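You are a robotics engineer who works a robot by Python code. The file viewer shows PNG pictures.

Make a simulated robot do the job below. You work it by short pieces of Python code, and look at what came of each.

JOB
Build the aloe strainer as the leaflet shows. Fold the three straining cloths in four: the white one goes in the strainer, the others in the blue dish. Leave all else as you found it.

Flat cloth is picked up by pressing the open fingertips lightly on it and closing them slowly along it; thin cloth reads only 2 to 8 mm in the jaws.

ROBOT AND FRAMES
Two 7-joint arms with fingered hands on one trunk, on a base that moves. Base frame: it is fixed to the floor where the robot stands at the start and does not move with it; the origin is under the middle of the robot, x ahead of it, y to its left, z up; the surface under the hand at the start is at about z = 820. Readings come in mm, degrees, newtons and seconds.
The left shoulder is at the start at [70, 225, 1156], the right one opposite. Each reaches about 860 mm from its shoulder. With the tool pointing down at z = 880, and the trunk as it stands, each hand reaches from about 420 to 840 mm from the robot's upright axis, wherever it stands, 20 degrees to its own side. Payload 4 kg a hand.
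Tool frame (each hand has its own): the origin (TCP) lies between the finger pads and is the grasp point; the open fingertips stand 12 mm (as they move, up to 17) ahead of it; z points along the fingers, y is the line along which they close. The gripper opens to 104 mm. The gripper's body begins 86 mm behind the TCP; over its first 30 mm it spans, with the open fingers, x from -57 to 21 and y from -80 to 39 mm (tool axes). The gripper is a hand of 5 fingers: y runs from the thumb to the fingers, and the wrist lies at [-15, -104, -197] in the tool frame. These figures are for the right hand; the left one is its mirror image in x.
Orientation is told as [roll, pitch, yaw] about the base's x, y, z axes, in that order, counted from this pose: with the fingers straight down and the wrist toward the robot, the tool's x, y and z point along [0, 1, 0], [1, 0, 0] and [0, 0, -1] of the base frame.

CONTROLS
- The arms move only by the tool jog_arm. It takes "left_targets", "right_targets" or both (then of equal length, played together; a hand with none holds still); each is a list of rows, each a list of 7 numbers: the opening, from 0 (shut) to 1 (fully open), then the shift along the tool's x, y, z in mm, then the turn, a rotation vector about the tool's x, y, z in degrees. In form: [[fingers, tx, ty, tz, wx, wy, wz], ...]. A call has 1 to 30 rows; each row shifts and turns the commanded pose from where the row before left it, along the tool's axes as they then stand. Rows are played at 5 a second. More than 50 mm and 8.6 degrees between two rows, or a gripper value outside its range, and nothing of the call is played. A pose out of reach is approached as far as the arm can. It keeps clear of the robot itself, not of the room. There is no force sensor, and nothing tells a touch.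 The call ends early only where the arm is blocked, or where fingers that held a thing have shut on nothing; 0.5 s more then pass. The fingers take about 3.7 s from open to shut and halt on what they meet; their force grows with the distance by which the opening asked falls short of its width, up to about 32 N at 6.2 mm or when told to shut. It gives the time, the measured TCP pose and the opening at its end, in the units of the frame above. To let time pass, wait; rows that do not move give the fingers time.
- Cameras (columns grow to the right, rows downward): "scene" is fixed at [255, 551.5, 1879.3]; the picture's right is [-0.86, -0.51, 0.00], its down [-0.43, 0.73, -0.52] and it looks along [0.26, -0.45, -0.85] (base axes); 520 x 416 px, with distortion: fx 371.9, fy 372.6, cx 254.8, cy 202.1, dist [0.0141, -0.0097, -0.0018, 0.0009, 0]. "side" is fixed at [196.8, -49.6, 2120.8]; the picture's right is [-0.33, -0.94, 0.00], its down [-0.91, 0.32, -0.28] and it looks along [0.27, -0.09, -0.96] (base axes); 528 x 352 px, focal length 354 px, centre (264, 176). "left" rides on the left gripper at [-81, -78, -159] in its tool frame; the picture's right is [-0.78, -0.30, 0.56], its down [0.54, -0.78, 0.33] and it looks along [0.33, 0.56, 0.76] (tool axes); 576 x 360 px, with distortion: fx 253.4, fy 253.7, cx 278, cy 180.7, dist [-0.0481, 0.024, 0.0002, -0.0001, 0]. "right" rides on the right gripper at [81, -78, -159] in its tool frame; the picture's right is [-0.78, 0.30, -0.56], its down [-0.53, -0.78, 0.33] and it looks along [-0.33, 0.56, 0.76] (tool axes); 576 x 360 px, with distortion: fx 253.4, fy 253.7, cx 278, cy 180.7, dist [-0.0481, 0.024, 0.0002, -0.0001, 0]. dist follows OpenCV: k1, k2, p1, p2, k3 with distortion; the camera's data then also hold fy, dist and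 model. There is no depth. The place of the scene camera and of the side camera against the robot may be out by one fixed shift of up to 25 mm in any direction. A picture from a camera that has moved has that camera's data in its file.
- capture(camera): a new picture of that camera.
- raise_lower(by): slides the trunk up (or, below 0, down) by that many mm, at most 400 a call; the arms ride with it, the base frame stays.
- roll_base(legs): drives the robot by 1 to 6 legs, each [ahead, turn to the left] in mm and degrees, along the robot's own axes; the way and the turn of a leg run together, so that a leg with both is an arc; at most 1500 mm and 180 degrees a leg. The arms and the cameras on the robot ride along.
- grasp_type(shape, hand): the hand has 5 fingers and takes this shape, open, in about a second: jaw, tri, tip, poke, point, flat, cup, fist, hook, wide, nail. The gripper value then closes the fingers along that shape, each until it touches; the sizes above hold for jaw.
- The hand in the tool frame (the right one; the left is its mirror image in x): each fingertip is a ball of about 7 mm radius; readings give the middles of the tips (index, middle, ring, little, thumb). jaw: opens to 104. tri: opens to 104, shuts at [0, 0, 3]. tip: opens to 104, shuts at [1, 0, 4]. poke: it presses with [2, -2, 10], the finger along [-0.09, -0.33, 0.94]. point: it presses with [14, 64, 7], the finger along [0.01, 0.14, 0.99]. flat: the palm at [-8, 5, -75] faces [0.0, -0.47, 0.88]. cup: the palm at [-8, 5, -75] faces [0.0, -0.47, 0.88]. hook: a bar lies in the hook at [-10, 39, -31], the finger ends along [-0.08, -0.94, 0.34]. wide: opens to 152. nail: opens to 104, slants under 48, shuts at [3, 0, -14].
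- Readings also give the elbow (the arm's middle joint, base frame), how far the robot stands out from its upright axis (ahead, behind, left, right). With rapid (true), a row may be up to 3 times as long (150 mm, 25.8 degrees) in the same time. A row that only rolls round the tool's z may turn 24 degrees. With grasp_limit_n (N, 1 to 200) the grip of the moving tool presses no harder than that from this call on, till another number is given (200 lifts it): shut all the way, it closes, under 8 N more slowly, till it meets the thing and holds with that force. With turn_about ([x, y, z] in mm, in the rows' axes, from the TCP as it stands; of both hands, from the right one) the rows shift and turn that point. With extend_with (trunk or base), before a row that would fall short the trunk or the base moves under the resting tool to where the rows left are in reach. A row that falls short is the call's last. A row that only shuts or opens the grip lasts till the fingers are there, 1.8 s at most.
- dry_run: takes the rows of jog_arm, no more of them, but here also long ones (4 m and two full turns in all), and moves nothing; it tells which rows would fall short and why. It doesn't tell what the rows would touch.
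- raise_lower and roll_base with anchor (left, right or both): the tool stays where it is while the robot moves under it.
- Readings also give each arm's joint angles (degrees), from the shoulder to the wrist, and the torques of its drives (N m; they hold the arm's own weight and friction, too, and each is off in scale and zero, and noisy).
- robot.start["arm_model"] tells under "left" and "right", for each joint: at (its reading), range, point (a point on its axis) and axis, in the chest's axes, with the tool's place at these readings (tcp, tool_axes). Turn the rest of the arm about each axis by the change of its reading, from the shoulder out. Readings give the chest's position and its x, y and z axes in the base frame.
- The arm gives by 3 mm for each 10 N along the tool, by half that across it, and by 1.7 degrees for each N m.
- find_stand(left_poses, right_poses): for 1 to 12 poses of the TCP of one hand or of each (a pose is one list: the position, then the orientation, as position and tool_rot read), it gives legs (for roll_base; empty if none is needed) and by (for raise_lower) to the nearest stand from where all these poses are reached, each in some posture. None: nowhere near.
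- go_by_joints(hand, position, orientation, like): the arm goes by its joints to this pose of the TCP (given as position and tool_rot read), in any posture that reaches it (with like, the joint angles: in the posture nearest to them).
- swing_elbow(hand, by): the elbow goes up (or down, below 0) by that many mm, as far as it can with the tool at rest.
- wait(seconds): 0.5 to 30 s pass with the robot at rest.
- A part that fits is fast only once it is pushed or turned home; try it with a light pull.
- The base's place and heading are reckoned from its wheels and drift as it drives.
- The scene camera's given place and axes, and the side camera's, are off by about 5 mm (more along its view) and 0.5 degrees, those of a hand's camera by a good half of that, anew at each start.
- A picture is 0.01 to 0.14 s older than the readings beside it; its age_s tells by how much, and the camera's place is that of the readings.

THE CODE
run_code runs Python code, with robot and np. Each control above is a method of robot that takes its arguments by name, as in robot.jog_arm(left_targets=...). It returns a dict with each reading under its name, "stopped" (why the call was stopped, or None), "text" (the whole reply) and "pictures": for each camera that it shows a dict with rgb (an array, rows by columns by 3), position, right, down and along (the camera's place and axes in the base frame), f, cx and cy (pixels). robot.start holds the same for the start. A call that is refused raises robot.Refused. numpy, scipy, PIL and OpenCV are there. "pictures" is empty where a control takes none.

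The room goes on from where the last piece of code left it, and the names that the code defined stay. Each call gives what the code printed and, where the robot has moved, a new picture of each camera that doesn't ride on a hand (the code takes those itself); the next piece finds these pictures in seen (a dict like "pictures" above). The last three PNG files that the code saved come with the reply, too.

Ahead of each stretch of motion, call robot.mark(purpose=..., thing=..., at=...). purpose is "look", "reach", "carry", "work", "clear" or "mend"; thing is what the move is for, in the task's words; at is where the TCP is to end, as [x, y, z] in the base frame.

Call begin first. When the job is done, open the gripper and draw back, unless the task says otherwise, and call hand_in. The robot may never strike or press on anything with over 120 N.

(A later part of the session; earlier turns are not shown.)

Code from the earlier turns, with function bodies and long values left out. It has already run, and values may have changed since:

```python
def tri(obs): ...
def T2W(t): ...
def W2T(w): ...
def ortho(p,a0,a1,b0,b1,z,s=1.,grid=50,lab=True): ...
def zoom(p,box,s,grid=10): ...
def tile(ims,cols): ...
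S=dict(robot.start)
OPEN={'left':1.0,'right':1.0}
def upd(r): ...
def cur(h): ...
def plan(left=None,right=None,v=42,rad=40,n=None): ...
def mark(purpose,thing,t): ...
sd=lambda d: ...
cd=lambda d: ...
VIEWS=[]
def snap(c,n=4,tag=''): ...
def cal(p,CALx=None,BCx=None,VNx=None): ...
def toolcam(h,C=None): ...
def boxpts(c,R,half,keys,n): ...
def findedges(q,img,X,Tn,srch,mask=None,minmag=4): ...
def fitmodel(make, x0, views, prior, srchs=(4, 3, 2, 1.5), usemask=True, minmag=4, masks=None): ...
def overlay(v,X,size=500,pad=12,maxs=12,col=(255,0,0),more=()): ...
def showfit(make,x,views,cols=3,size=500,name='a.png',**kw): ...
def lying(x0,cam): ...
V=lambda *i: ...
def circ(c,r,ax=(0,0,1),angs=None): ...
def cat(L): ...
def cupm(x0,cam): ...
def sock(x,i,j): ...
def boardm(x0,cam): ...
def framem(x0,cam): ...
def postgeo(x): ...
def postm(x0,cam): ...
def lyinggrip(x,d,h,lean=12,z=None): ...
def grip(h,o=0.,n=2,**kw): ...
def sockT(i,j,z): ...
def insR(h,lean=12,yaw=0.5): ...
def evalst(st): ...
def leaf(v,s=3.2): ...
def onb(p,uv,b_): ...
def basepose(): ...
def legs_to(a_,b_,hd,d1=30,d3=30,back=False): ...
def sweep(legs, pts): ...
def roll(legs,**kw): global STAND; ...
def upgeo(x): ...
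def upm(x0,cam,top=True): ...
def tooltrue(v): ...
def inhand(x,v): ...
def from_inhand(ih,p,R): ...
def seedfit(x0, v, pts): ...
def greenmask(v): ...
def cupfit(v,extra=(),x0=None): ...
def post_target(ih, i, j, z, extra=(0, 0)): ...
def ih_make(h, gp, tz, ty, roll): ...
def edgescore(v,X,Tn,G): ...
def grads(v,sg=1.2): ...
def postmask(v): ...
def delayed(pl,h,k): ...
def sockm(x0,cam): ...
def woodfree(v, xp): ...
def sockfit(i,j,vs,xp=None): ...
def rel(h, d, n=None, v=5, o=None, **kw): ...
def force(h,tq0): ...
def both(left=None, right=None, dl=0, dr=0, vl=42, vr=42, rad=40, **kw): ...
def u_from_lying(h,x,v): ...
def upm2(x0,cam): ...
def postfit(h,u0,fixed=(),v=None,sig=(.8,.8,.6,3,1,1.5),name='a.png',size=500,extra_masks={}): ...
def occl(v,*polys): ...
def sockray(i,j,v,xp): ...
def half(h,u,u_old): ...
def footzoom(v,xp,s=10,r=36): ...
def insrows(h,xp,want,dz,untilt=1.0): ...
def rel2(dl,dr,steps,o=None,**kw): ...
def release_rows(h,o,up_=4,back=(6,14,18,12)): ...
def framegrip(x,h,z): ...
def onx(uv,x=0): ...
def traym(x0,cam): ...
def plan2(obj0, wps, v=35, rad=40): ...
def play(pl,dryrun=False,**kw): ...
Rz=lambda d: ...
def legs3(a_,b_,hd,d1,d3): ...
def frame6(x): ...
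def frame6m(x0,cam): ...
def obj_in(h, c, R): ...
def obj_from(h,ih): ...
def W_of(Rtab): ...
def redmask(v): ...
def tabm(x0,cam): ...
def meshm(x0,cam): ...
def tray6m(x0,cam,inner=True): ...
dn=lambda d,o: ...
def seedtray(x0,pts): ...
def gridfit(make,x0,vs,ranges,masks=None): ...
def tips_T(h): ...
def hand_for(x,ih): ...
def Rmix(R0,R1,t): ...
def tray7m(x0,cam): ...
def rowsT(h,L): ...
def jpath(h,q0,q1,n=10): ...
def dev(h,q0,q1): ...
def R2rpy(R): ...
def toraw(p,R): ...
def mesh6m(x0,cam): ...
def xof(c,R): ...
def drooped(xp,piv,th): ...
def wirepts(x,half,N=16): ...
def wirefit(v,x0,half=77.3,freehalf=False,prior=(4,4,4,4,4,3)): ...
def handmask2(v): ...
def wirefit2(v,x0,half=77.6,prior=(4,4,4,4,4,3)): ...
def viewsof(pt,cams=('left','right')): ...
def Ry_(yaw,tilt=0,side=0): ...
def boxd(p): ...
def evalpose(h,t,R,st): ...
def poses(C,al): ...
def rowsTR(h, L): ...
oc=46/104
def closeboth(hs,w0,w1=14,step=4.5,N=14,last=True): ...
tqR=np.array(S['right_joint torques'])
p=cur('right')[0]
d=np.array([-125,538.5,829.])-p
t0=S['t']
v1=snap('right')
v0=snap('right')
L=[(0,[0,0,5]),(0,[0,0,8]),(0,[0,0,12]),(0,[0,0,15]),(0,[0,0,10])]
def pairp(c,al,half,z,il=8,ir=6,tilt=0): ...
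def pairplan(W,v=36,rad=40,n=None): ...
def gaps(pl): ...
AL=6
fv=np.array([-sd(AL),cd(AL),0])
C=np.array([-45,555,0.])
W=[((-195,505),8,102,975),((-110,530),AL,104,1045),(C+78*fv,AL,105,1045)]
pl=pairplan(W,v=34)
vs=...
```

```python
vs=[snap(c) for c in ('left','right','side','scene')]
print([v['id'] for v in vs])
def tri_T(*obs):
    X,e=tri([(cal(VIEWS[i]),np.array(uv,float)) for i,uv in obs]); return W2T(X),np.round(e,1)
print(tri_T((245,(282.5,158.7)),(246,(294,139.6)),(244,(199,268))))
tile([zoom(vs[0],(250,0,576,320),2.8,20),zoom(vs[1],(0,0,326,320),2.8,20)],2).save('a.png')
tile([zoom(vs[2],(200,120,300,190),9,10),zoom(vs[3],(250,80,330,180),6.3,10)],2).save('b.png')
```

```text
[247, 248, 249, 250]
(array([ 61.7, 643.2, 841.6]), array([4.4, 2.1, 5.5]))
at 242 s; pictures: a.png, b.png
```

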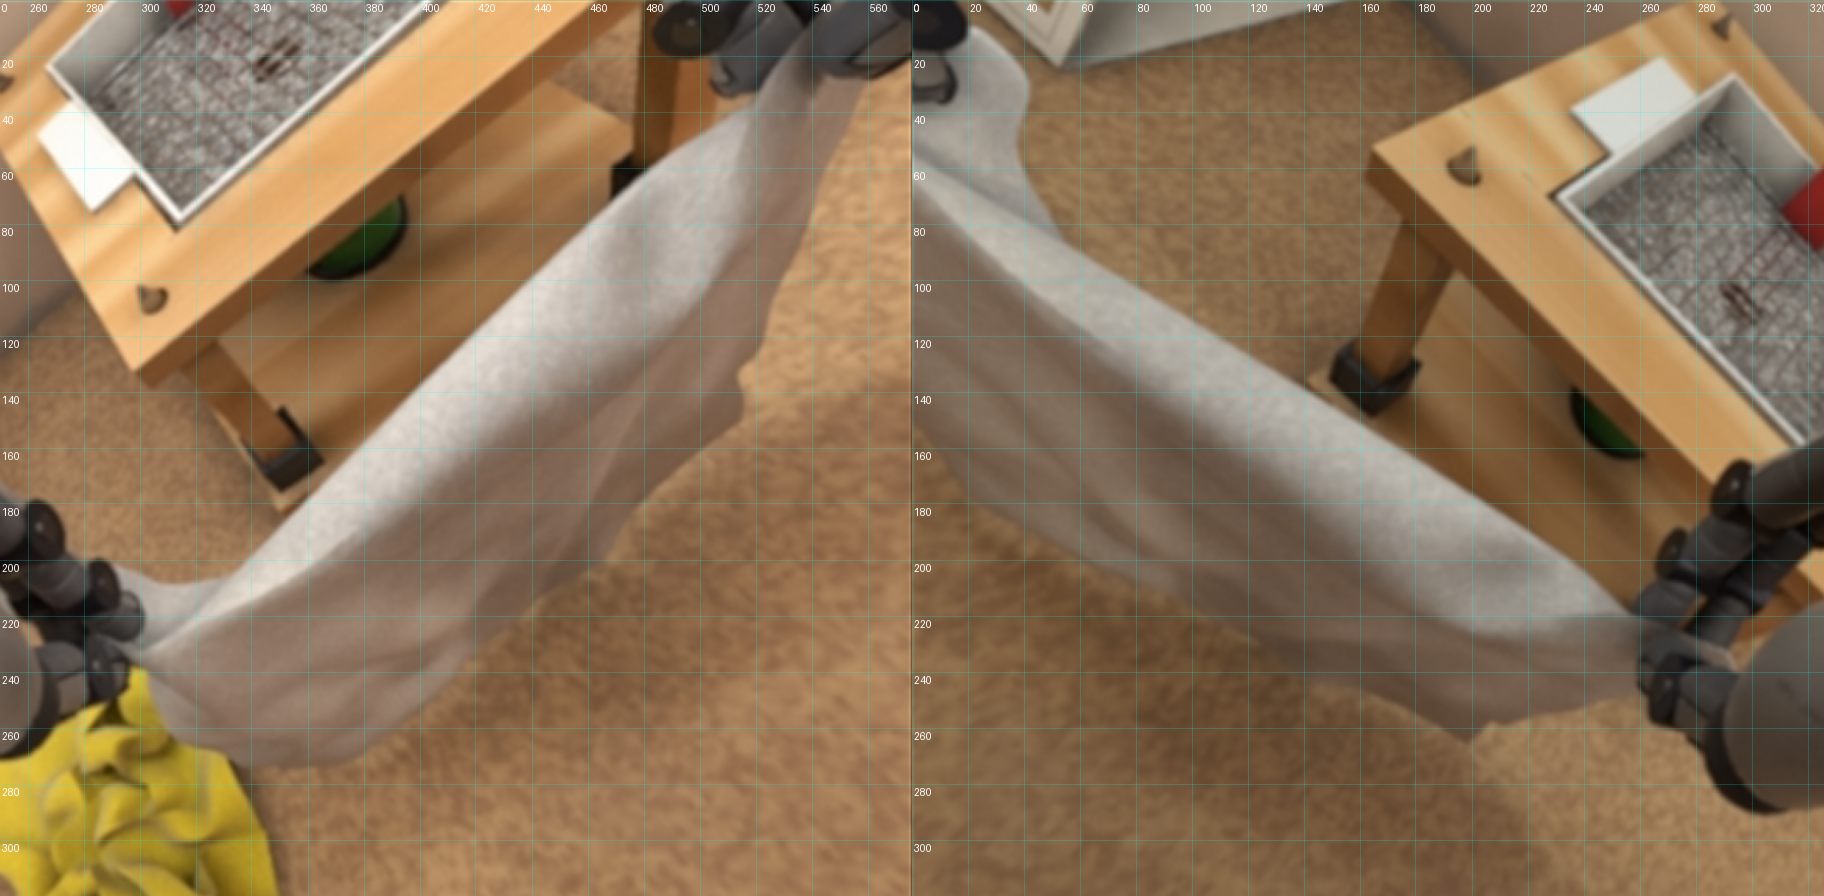

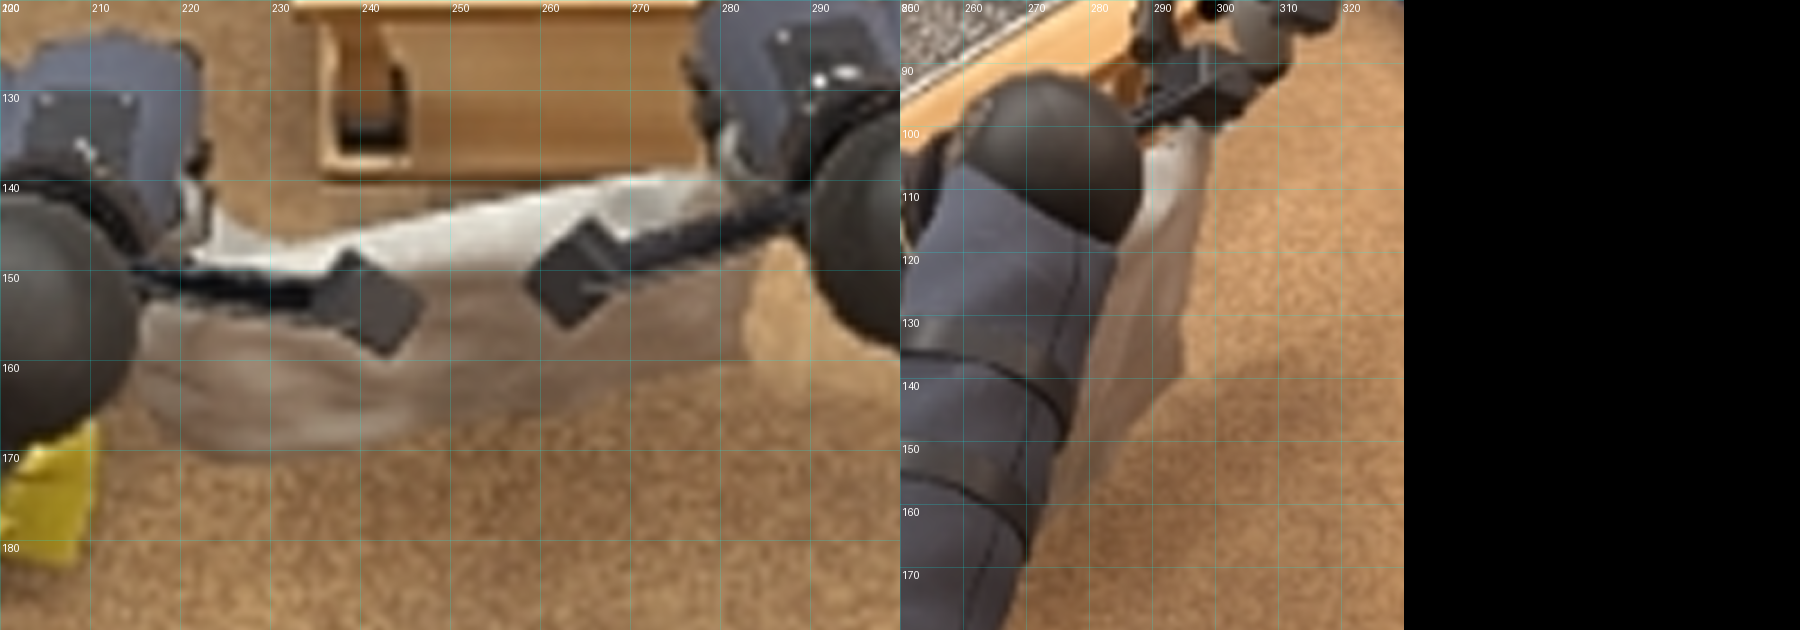

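```python
W=[(C+72*fv,AL,106,1018),(C-10*fv,AL,106,962),(C-88*fv,AL,106,908)]
pl=pairplan(W,v=22); gaps(pl)
if play(pl,True):
    mark('work','white straining cloth',pl['right'][1][-1][0])
    play(pl)
    for h in('left','right'): print(h,'w',S[h+'_width'],[S[h+'_fingertips'][k] for k in(0,1,4)])
    vs=[snap(c) for c in ('left','right','side','scene')]
    print([v['id'] for v in vs])
    tile([zoom(v,(0,0,576,360),1.6,0) for v in vs[:2]],2).save('a.png')
    tile([ortho(cal(v),-220,130,420,700,822,2.6,20) for v in vs],2).save('b.png')
```

```text
spacing [211, 211, 212, 212, 212, 212, 212, 212, 212, 212, 212, 212, 212, 212] cam min 70
13 every row is in reach
left track: max err 0.0 min margin 23 q end [ 58  29 -89 121  23 -83  77] elbow end [-459.  267. 1106.] min elbow z 1106
right track: max err 0.0 min margin 8 q end [ 40  60 -73 136  17 -80  79] elbow end [ 414.  348. 1128.] min elbow z 1128
left at [-140.   456.4  908.5] off [ 1.2 -0.   0.5] ang 0.1 w 0.0 q [56, 28, -87, 121, 22, -83, 76] elb [-456.0, 261.0, 1099.0]
right at [ 70.5 478.8 907.7] off [ 0.8  0.3 -0.3] ang 0.4 w 9.0 q [38, 60, -71, 136, 17, -80, 78] elb [415.0, 337.0, 1124.0]
left w 0.0 [[-8.8, 3.0, 4.3], [7.8, 3.8, 4.3], [1.4, -6.9, 3.7]]
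right w 9.0 [[8.1, 8.8, 3.3], [-7.8, 9.7, 2.7], [1.3, -3.3, 0.0]]
[251, 252, 253, 254]
at 245 s; pictures: scene, side, a.png, b.png
```

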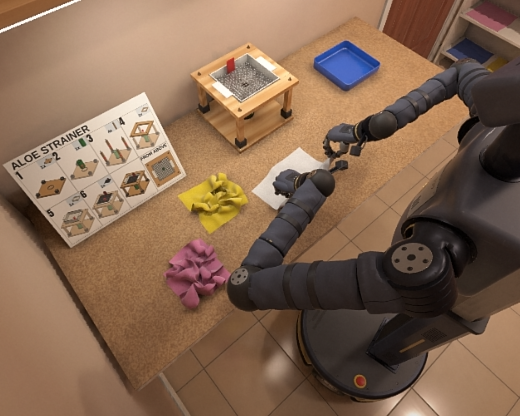

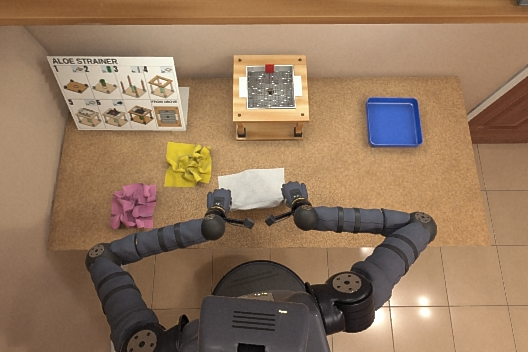

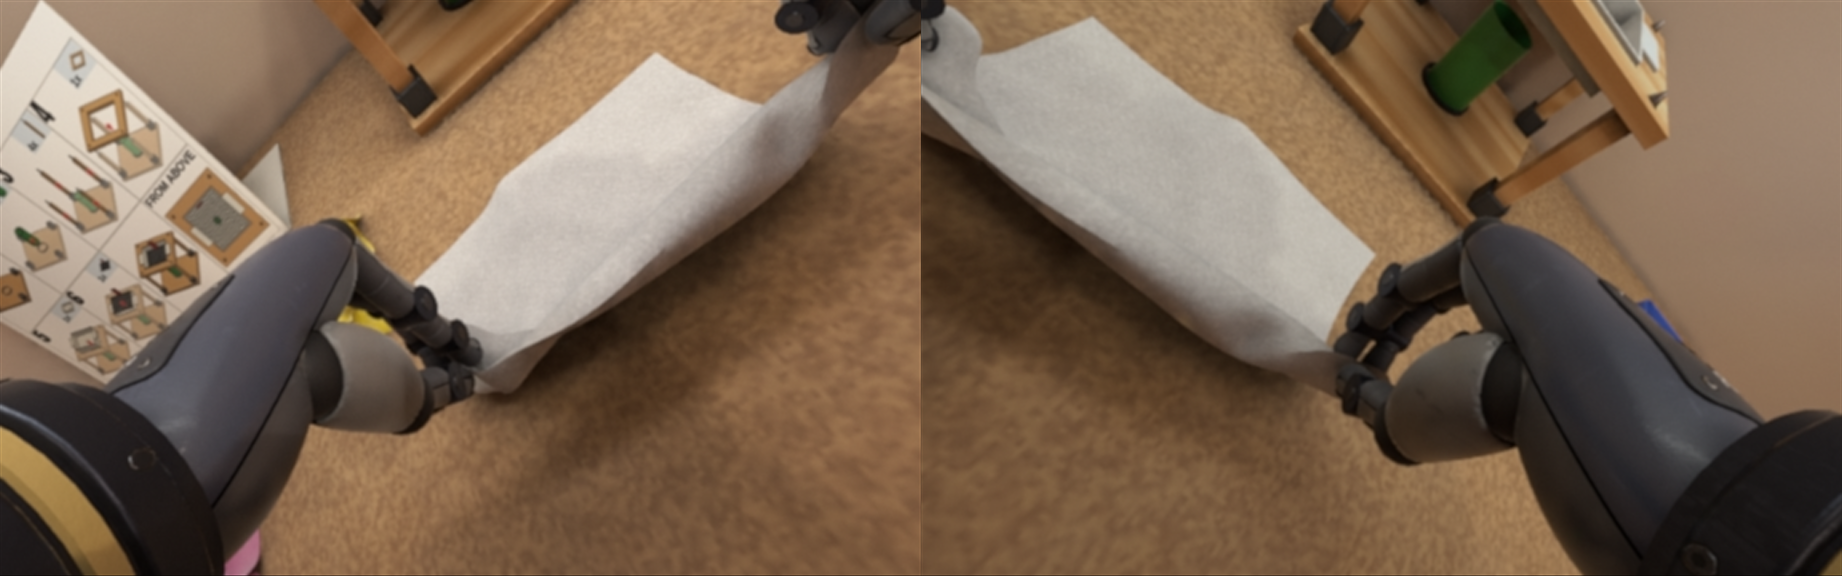

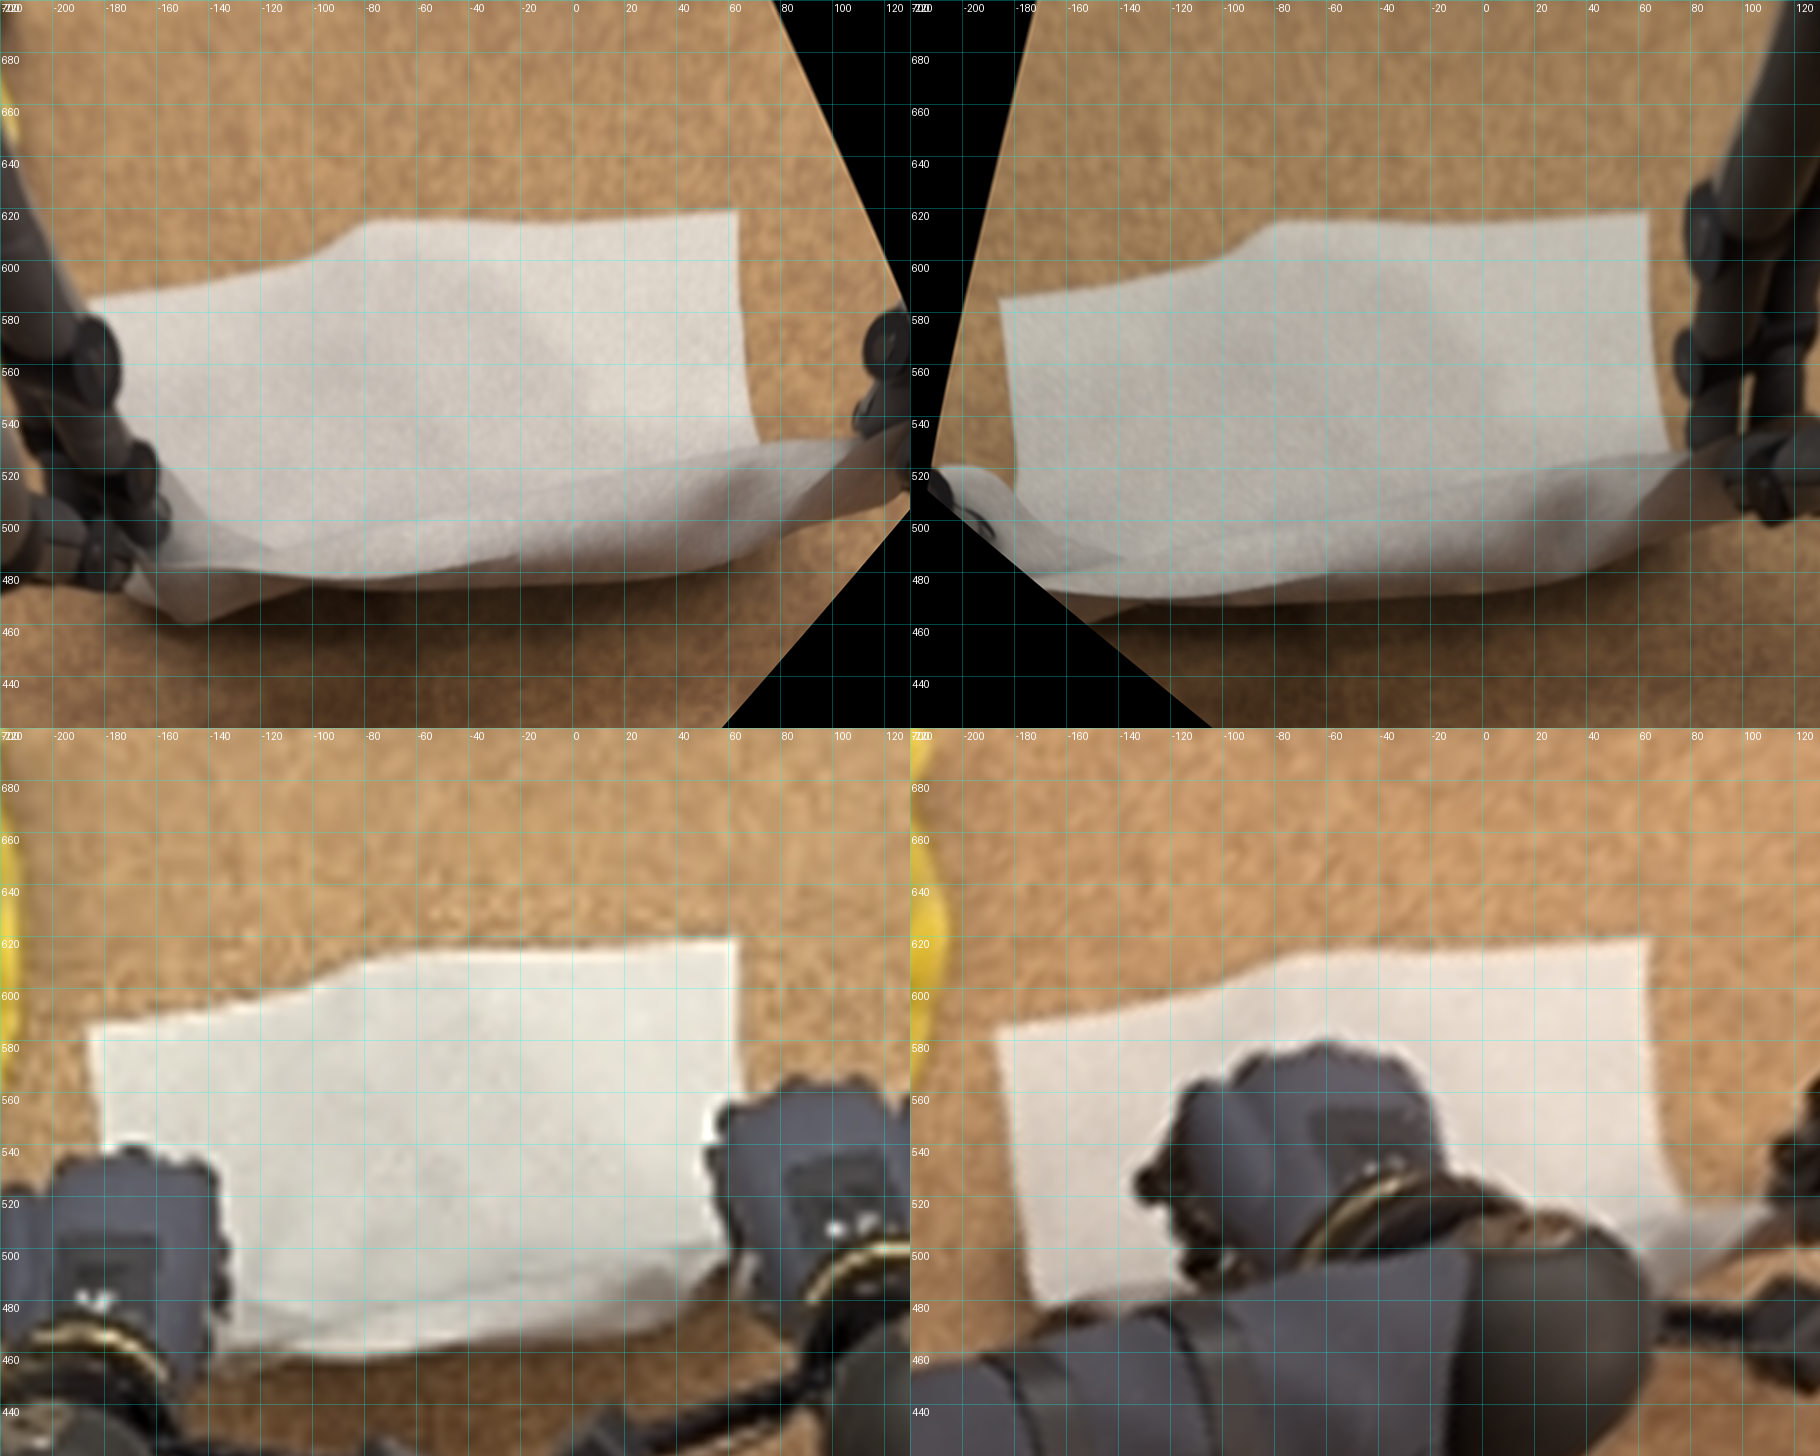

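```python
BL=np.array([-186,585.5,0]); BR=np.array([63,619,0.]); AL=np.degrees(np.arctan2(*(BR-BL)[1::-1])); fv=np.array([-sd(AL),cd(AL),0]); rv=np.array([cd(AL),sd(AL),0])
Bc=(BL+BR)/2+3.5*rv
W=[(Bc-108*fv+2*rv,AL,106,893),(Bc-75*fv,AL,106,868),(Bc-56*fv,AL,106,846)]
pl=pairplan(W,v=18,rad=25); gaps(pl)
if play(pl,True):
    mark('work','white straining cloth',pl['right'][1][-1][0])
    play(pl)
    for h in('left','right'): print(h,'w',S[h+'_width'],[S[h+'_fingertips'][k] for k in(0,1,4)])
    vs=[snap(c) for c in ('left','right','side','scene')]
    print([v['id'] for v in vs])
    tile([zoom(v,(0,0,576,360),1.6,0) for v in vs[:2]],2).save('a.png')
    tile([ortho(cal(v),-220,130,420,660,824,2.6,20) for v in vs],2).save('b.png')
```

```text
spacing [212, 212, 212, 212, 212, 212, 212, 212, 212] cam min 70
8 every row is in reach
left track: max err 0.0 min margin 25 q end [ 50  24 -82 100  20 -70  66] elbow end [-431.  260. 1069.] min elbow z 1069
right track: max err 0.0 min margin 9 q end [ 36  51 -67 114  18 -66  68] elbow end [ 382.  356. 1091.] min elbow z 1091
left at [-155.8  533.4  845.3] off [-0.1  0.3 -0.7] ang 0.3 w 0.0 q [55, 24, -88, 100, 22, -69, 71] elb [-435.0, 270.0, 1088.0]
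right at [ 54.  562.3 846. ] off [-0.5  0.9  0. ] ang 0.5 w 9.0 q [40, 52, -72, 114, 18, -66, 72] elb [383.0, 357.0, 1101.0]
left w 0.0 [[-8.8, 3.0, 4.3], [7.8, 3.8, 4.3], [1.4, -6.9, 3.7]]
right w 9.0 [[8.1, 8.8, 3.3], [-7.8, 9.7, 2.7], [1.3, -3.3, 0.0]]
[255, 256, 257, 258]
at 247 s; pictures: scene, side, a.png, b.png
```

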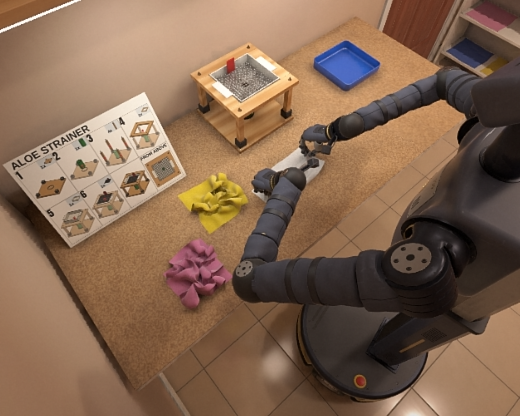

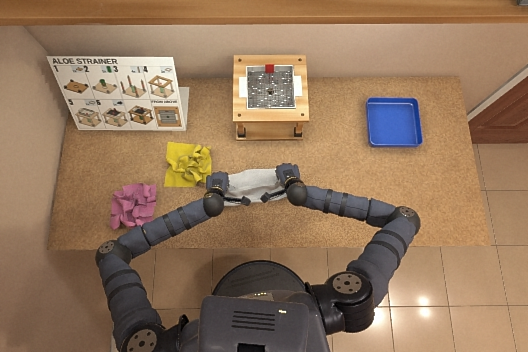

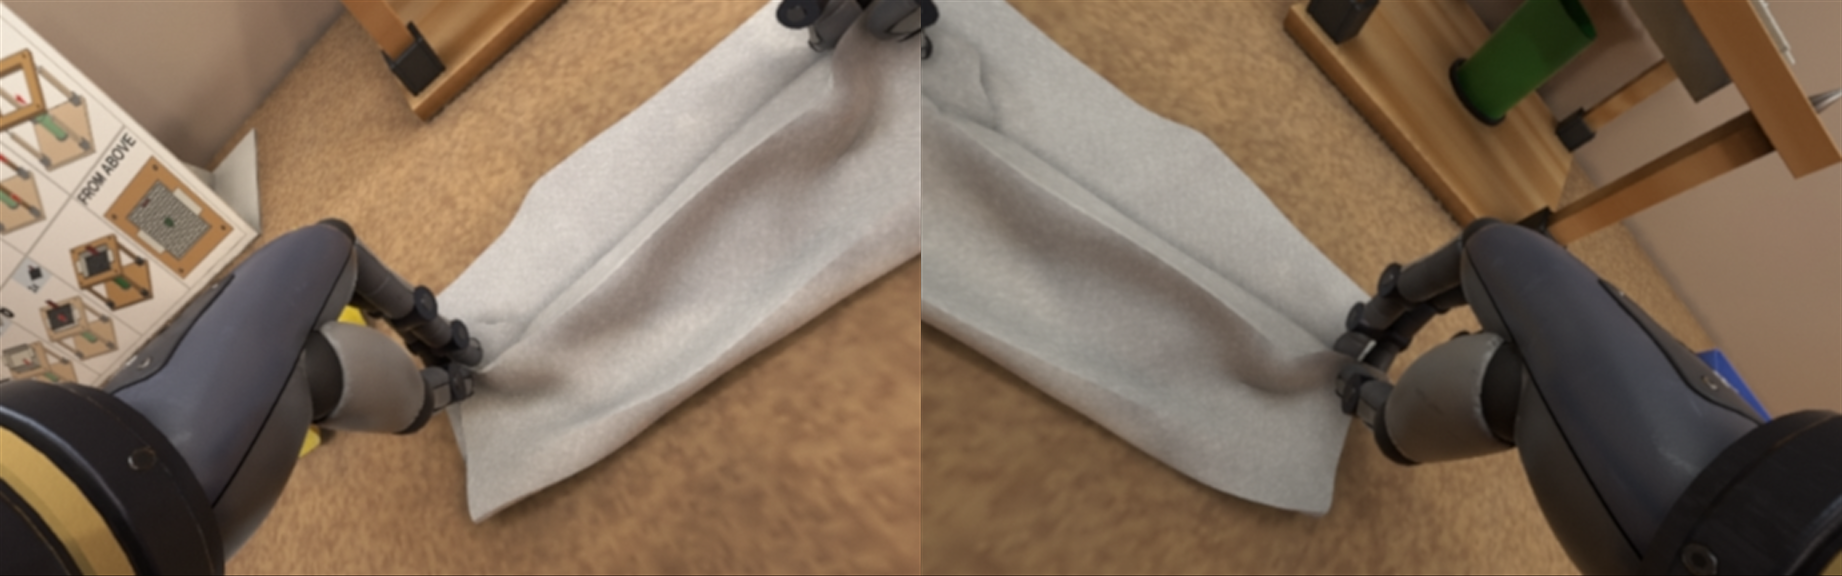

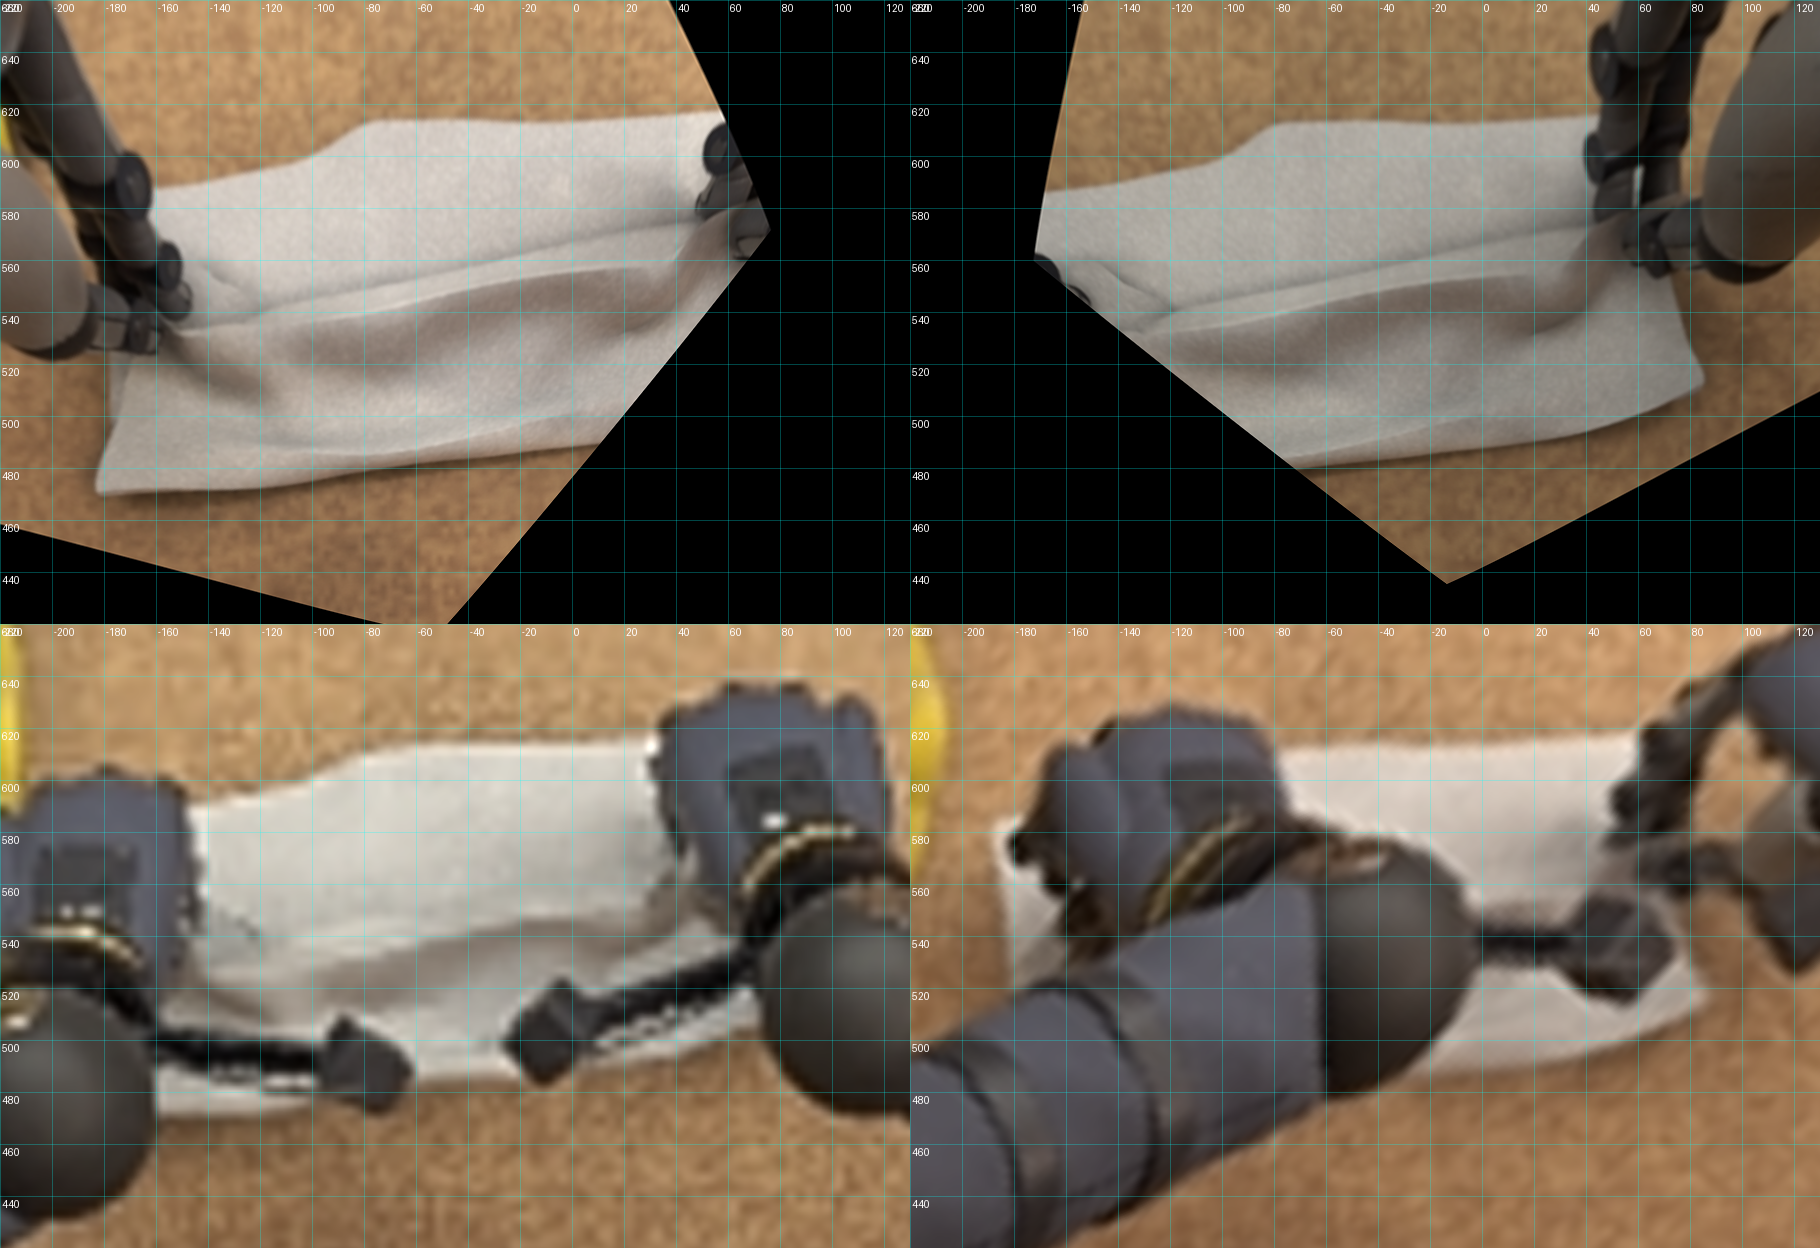

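```python
tqL=np.array(S['left_joint torques']); tqR=np.array(S['right_joint torques'])
L=[(0,-2*fv+[0,0,-6]),(0,-1*fv+[0,0,-4]),(0,[0,0,-2.5])]
upd(robot.jog_arm(left_targets=rowsT('left',L),right_targets=rowsT('right',L)))
for h,tq in(('left',tqL),('right',tqR)): print(h,cur(h)[0],force(h,tq),S[h+'_width'])
v0=[snap('left'),snap('right')]
def openrows(h,w0,ws,k=.5,dz=0):
    rows=[];p=w0
    for w in ws: rows.append([float(w/104),0,float(k*(w-p)),float(-dz),0,0,0]); p=w
    OPEN[h]=ws[-1]/104; return rows
upd(robot.jog_arm(left_targets=openrows('left',0,[8,13,18,23,28]),right_targets=openrows('right',3,[13,17,21,25,30])))
for h,tq in(('left',tqL),('right',tqR)): print(h,cur(h)[0],force(h,tq),S[h+'_width'],[S[h+'_fingertips'][k] for k in(0,1,4)])
vs=[snap(c) for c in ('left','right','side','scene')]
tile([zoom(v,(0,0,576,360),1.6,0) for v in v0+vs[:2]],2).save('a.png')
tile([ortho(cal(v),-220,130,420,660,824,2.6,20) for v in vs[:2]],2).save('b.png')
```

```text
left [-155.2  530.   834.8] [-2.3 -2.2  5.1] 0.0
right [ 54.4 558.5 835.2] [1.1 0.  3.3] 9.0
left [-155.2  543.7  833.7] [-1.5 -3.7  3.6] 30.6 [[-8.2, 20.1, 4.4], [8.8, 22.7, 3.9], [-0.6, -24.4, 2.4]]
right [ 51.4 571.9 833.6] [ 1.1 -0.1 -0.2] 31.0 [[8.0, 22.4, 4.2], [-9.5, 22.1, 4.2], [0.4, -22.0, 2.8]]
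at 250 s; pictures: scene, side, a.png, b.png
```

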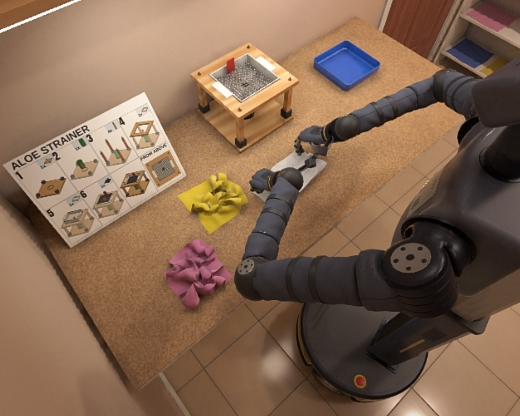

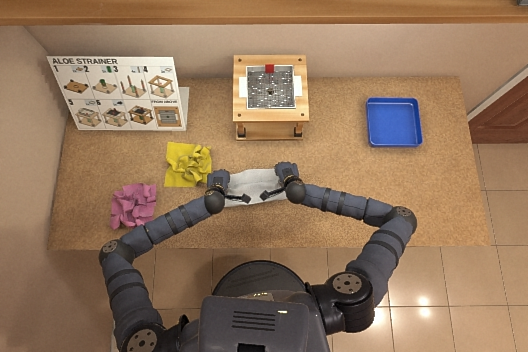

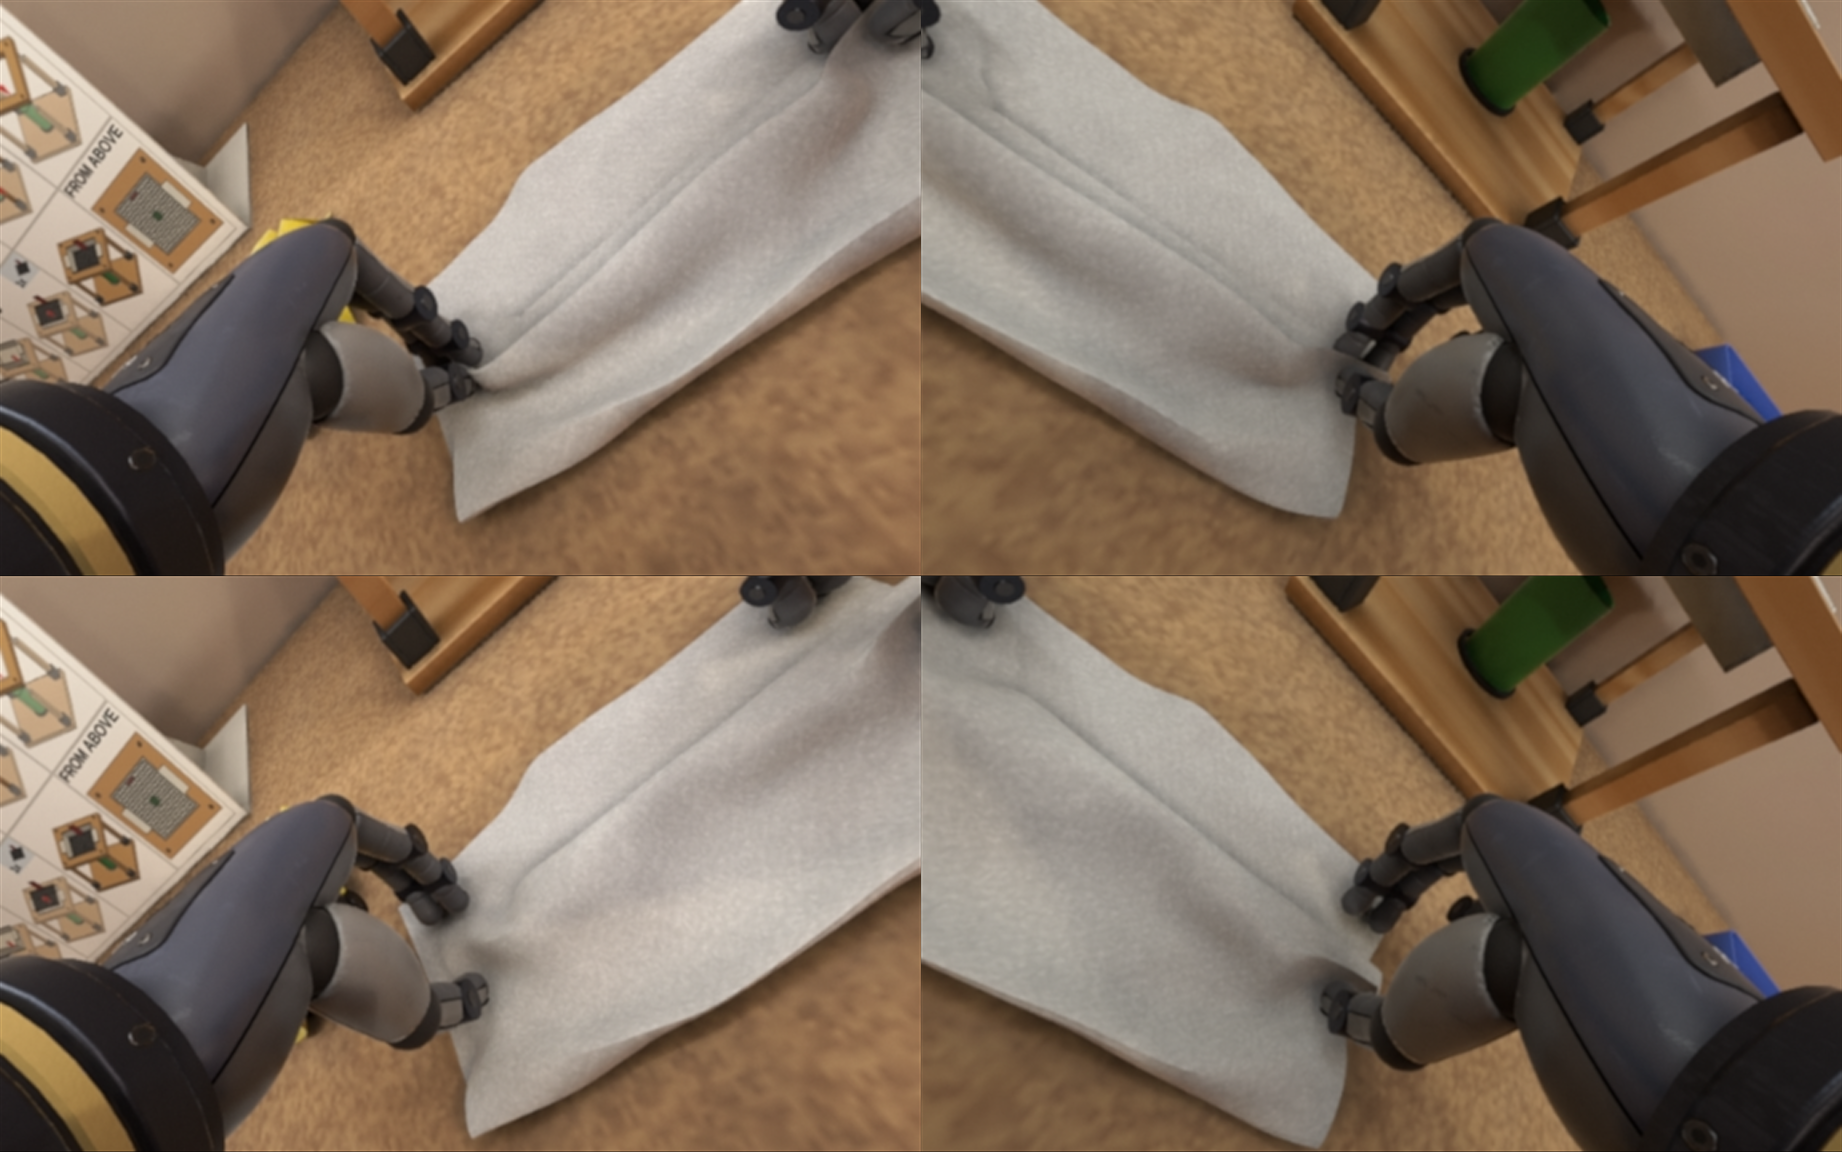

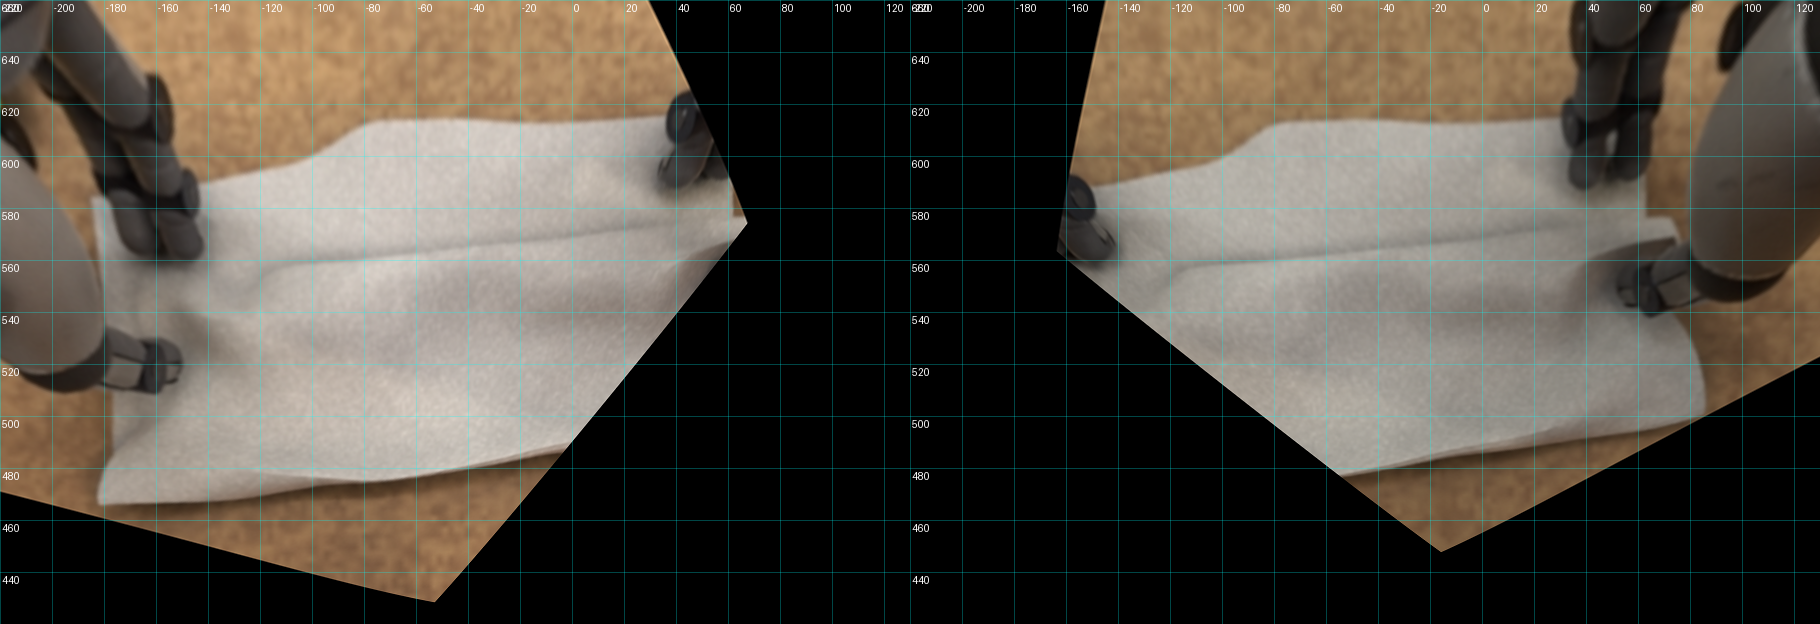

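```python
print([v['id'] for v in vs])
tile([zoom(vs[0],(220,150,400,330),5,20),zoom(vs[1],(170,150,350,330),5,20)],2).save('a.png')
tile([zoom(vs[0],(440,0,576,100),6.6,20),zoom(vs[1],(0,0,136,100),6.6,20)],2).save('b.png')
tile([ortho(cal(vs[2]),-220,130,440,660,824,2.6,20),ortho(cal(vs[3]),-220,130,440,660,824,2.6,20)],2).save('c.png')
```

```text
[261, 262, 263, 264]
at 250 s; pictures: a.png, b.png, c.png
```

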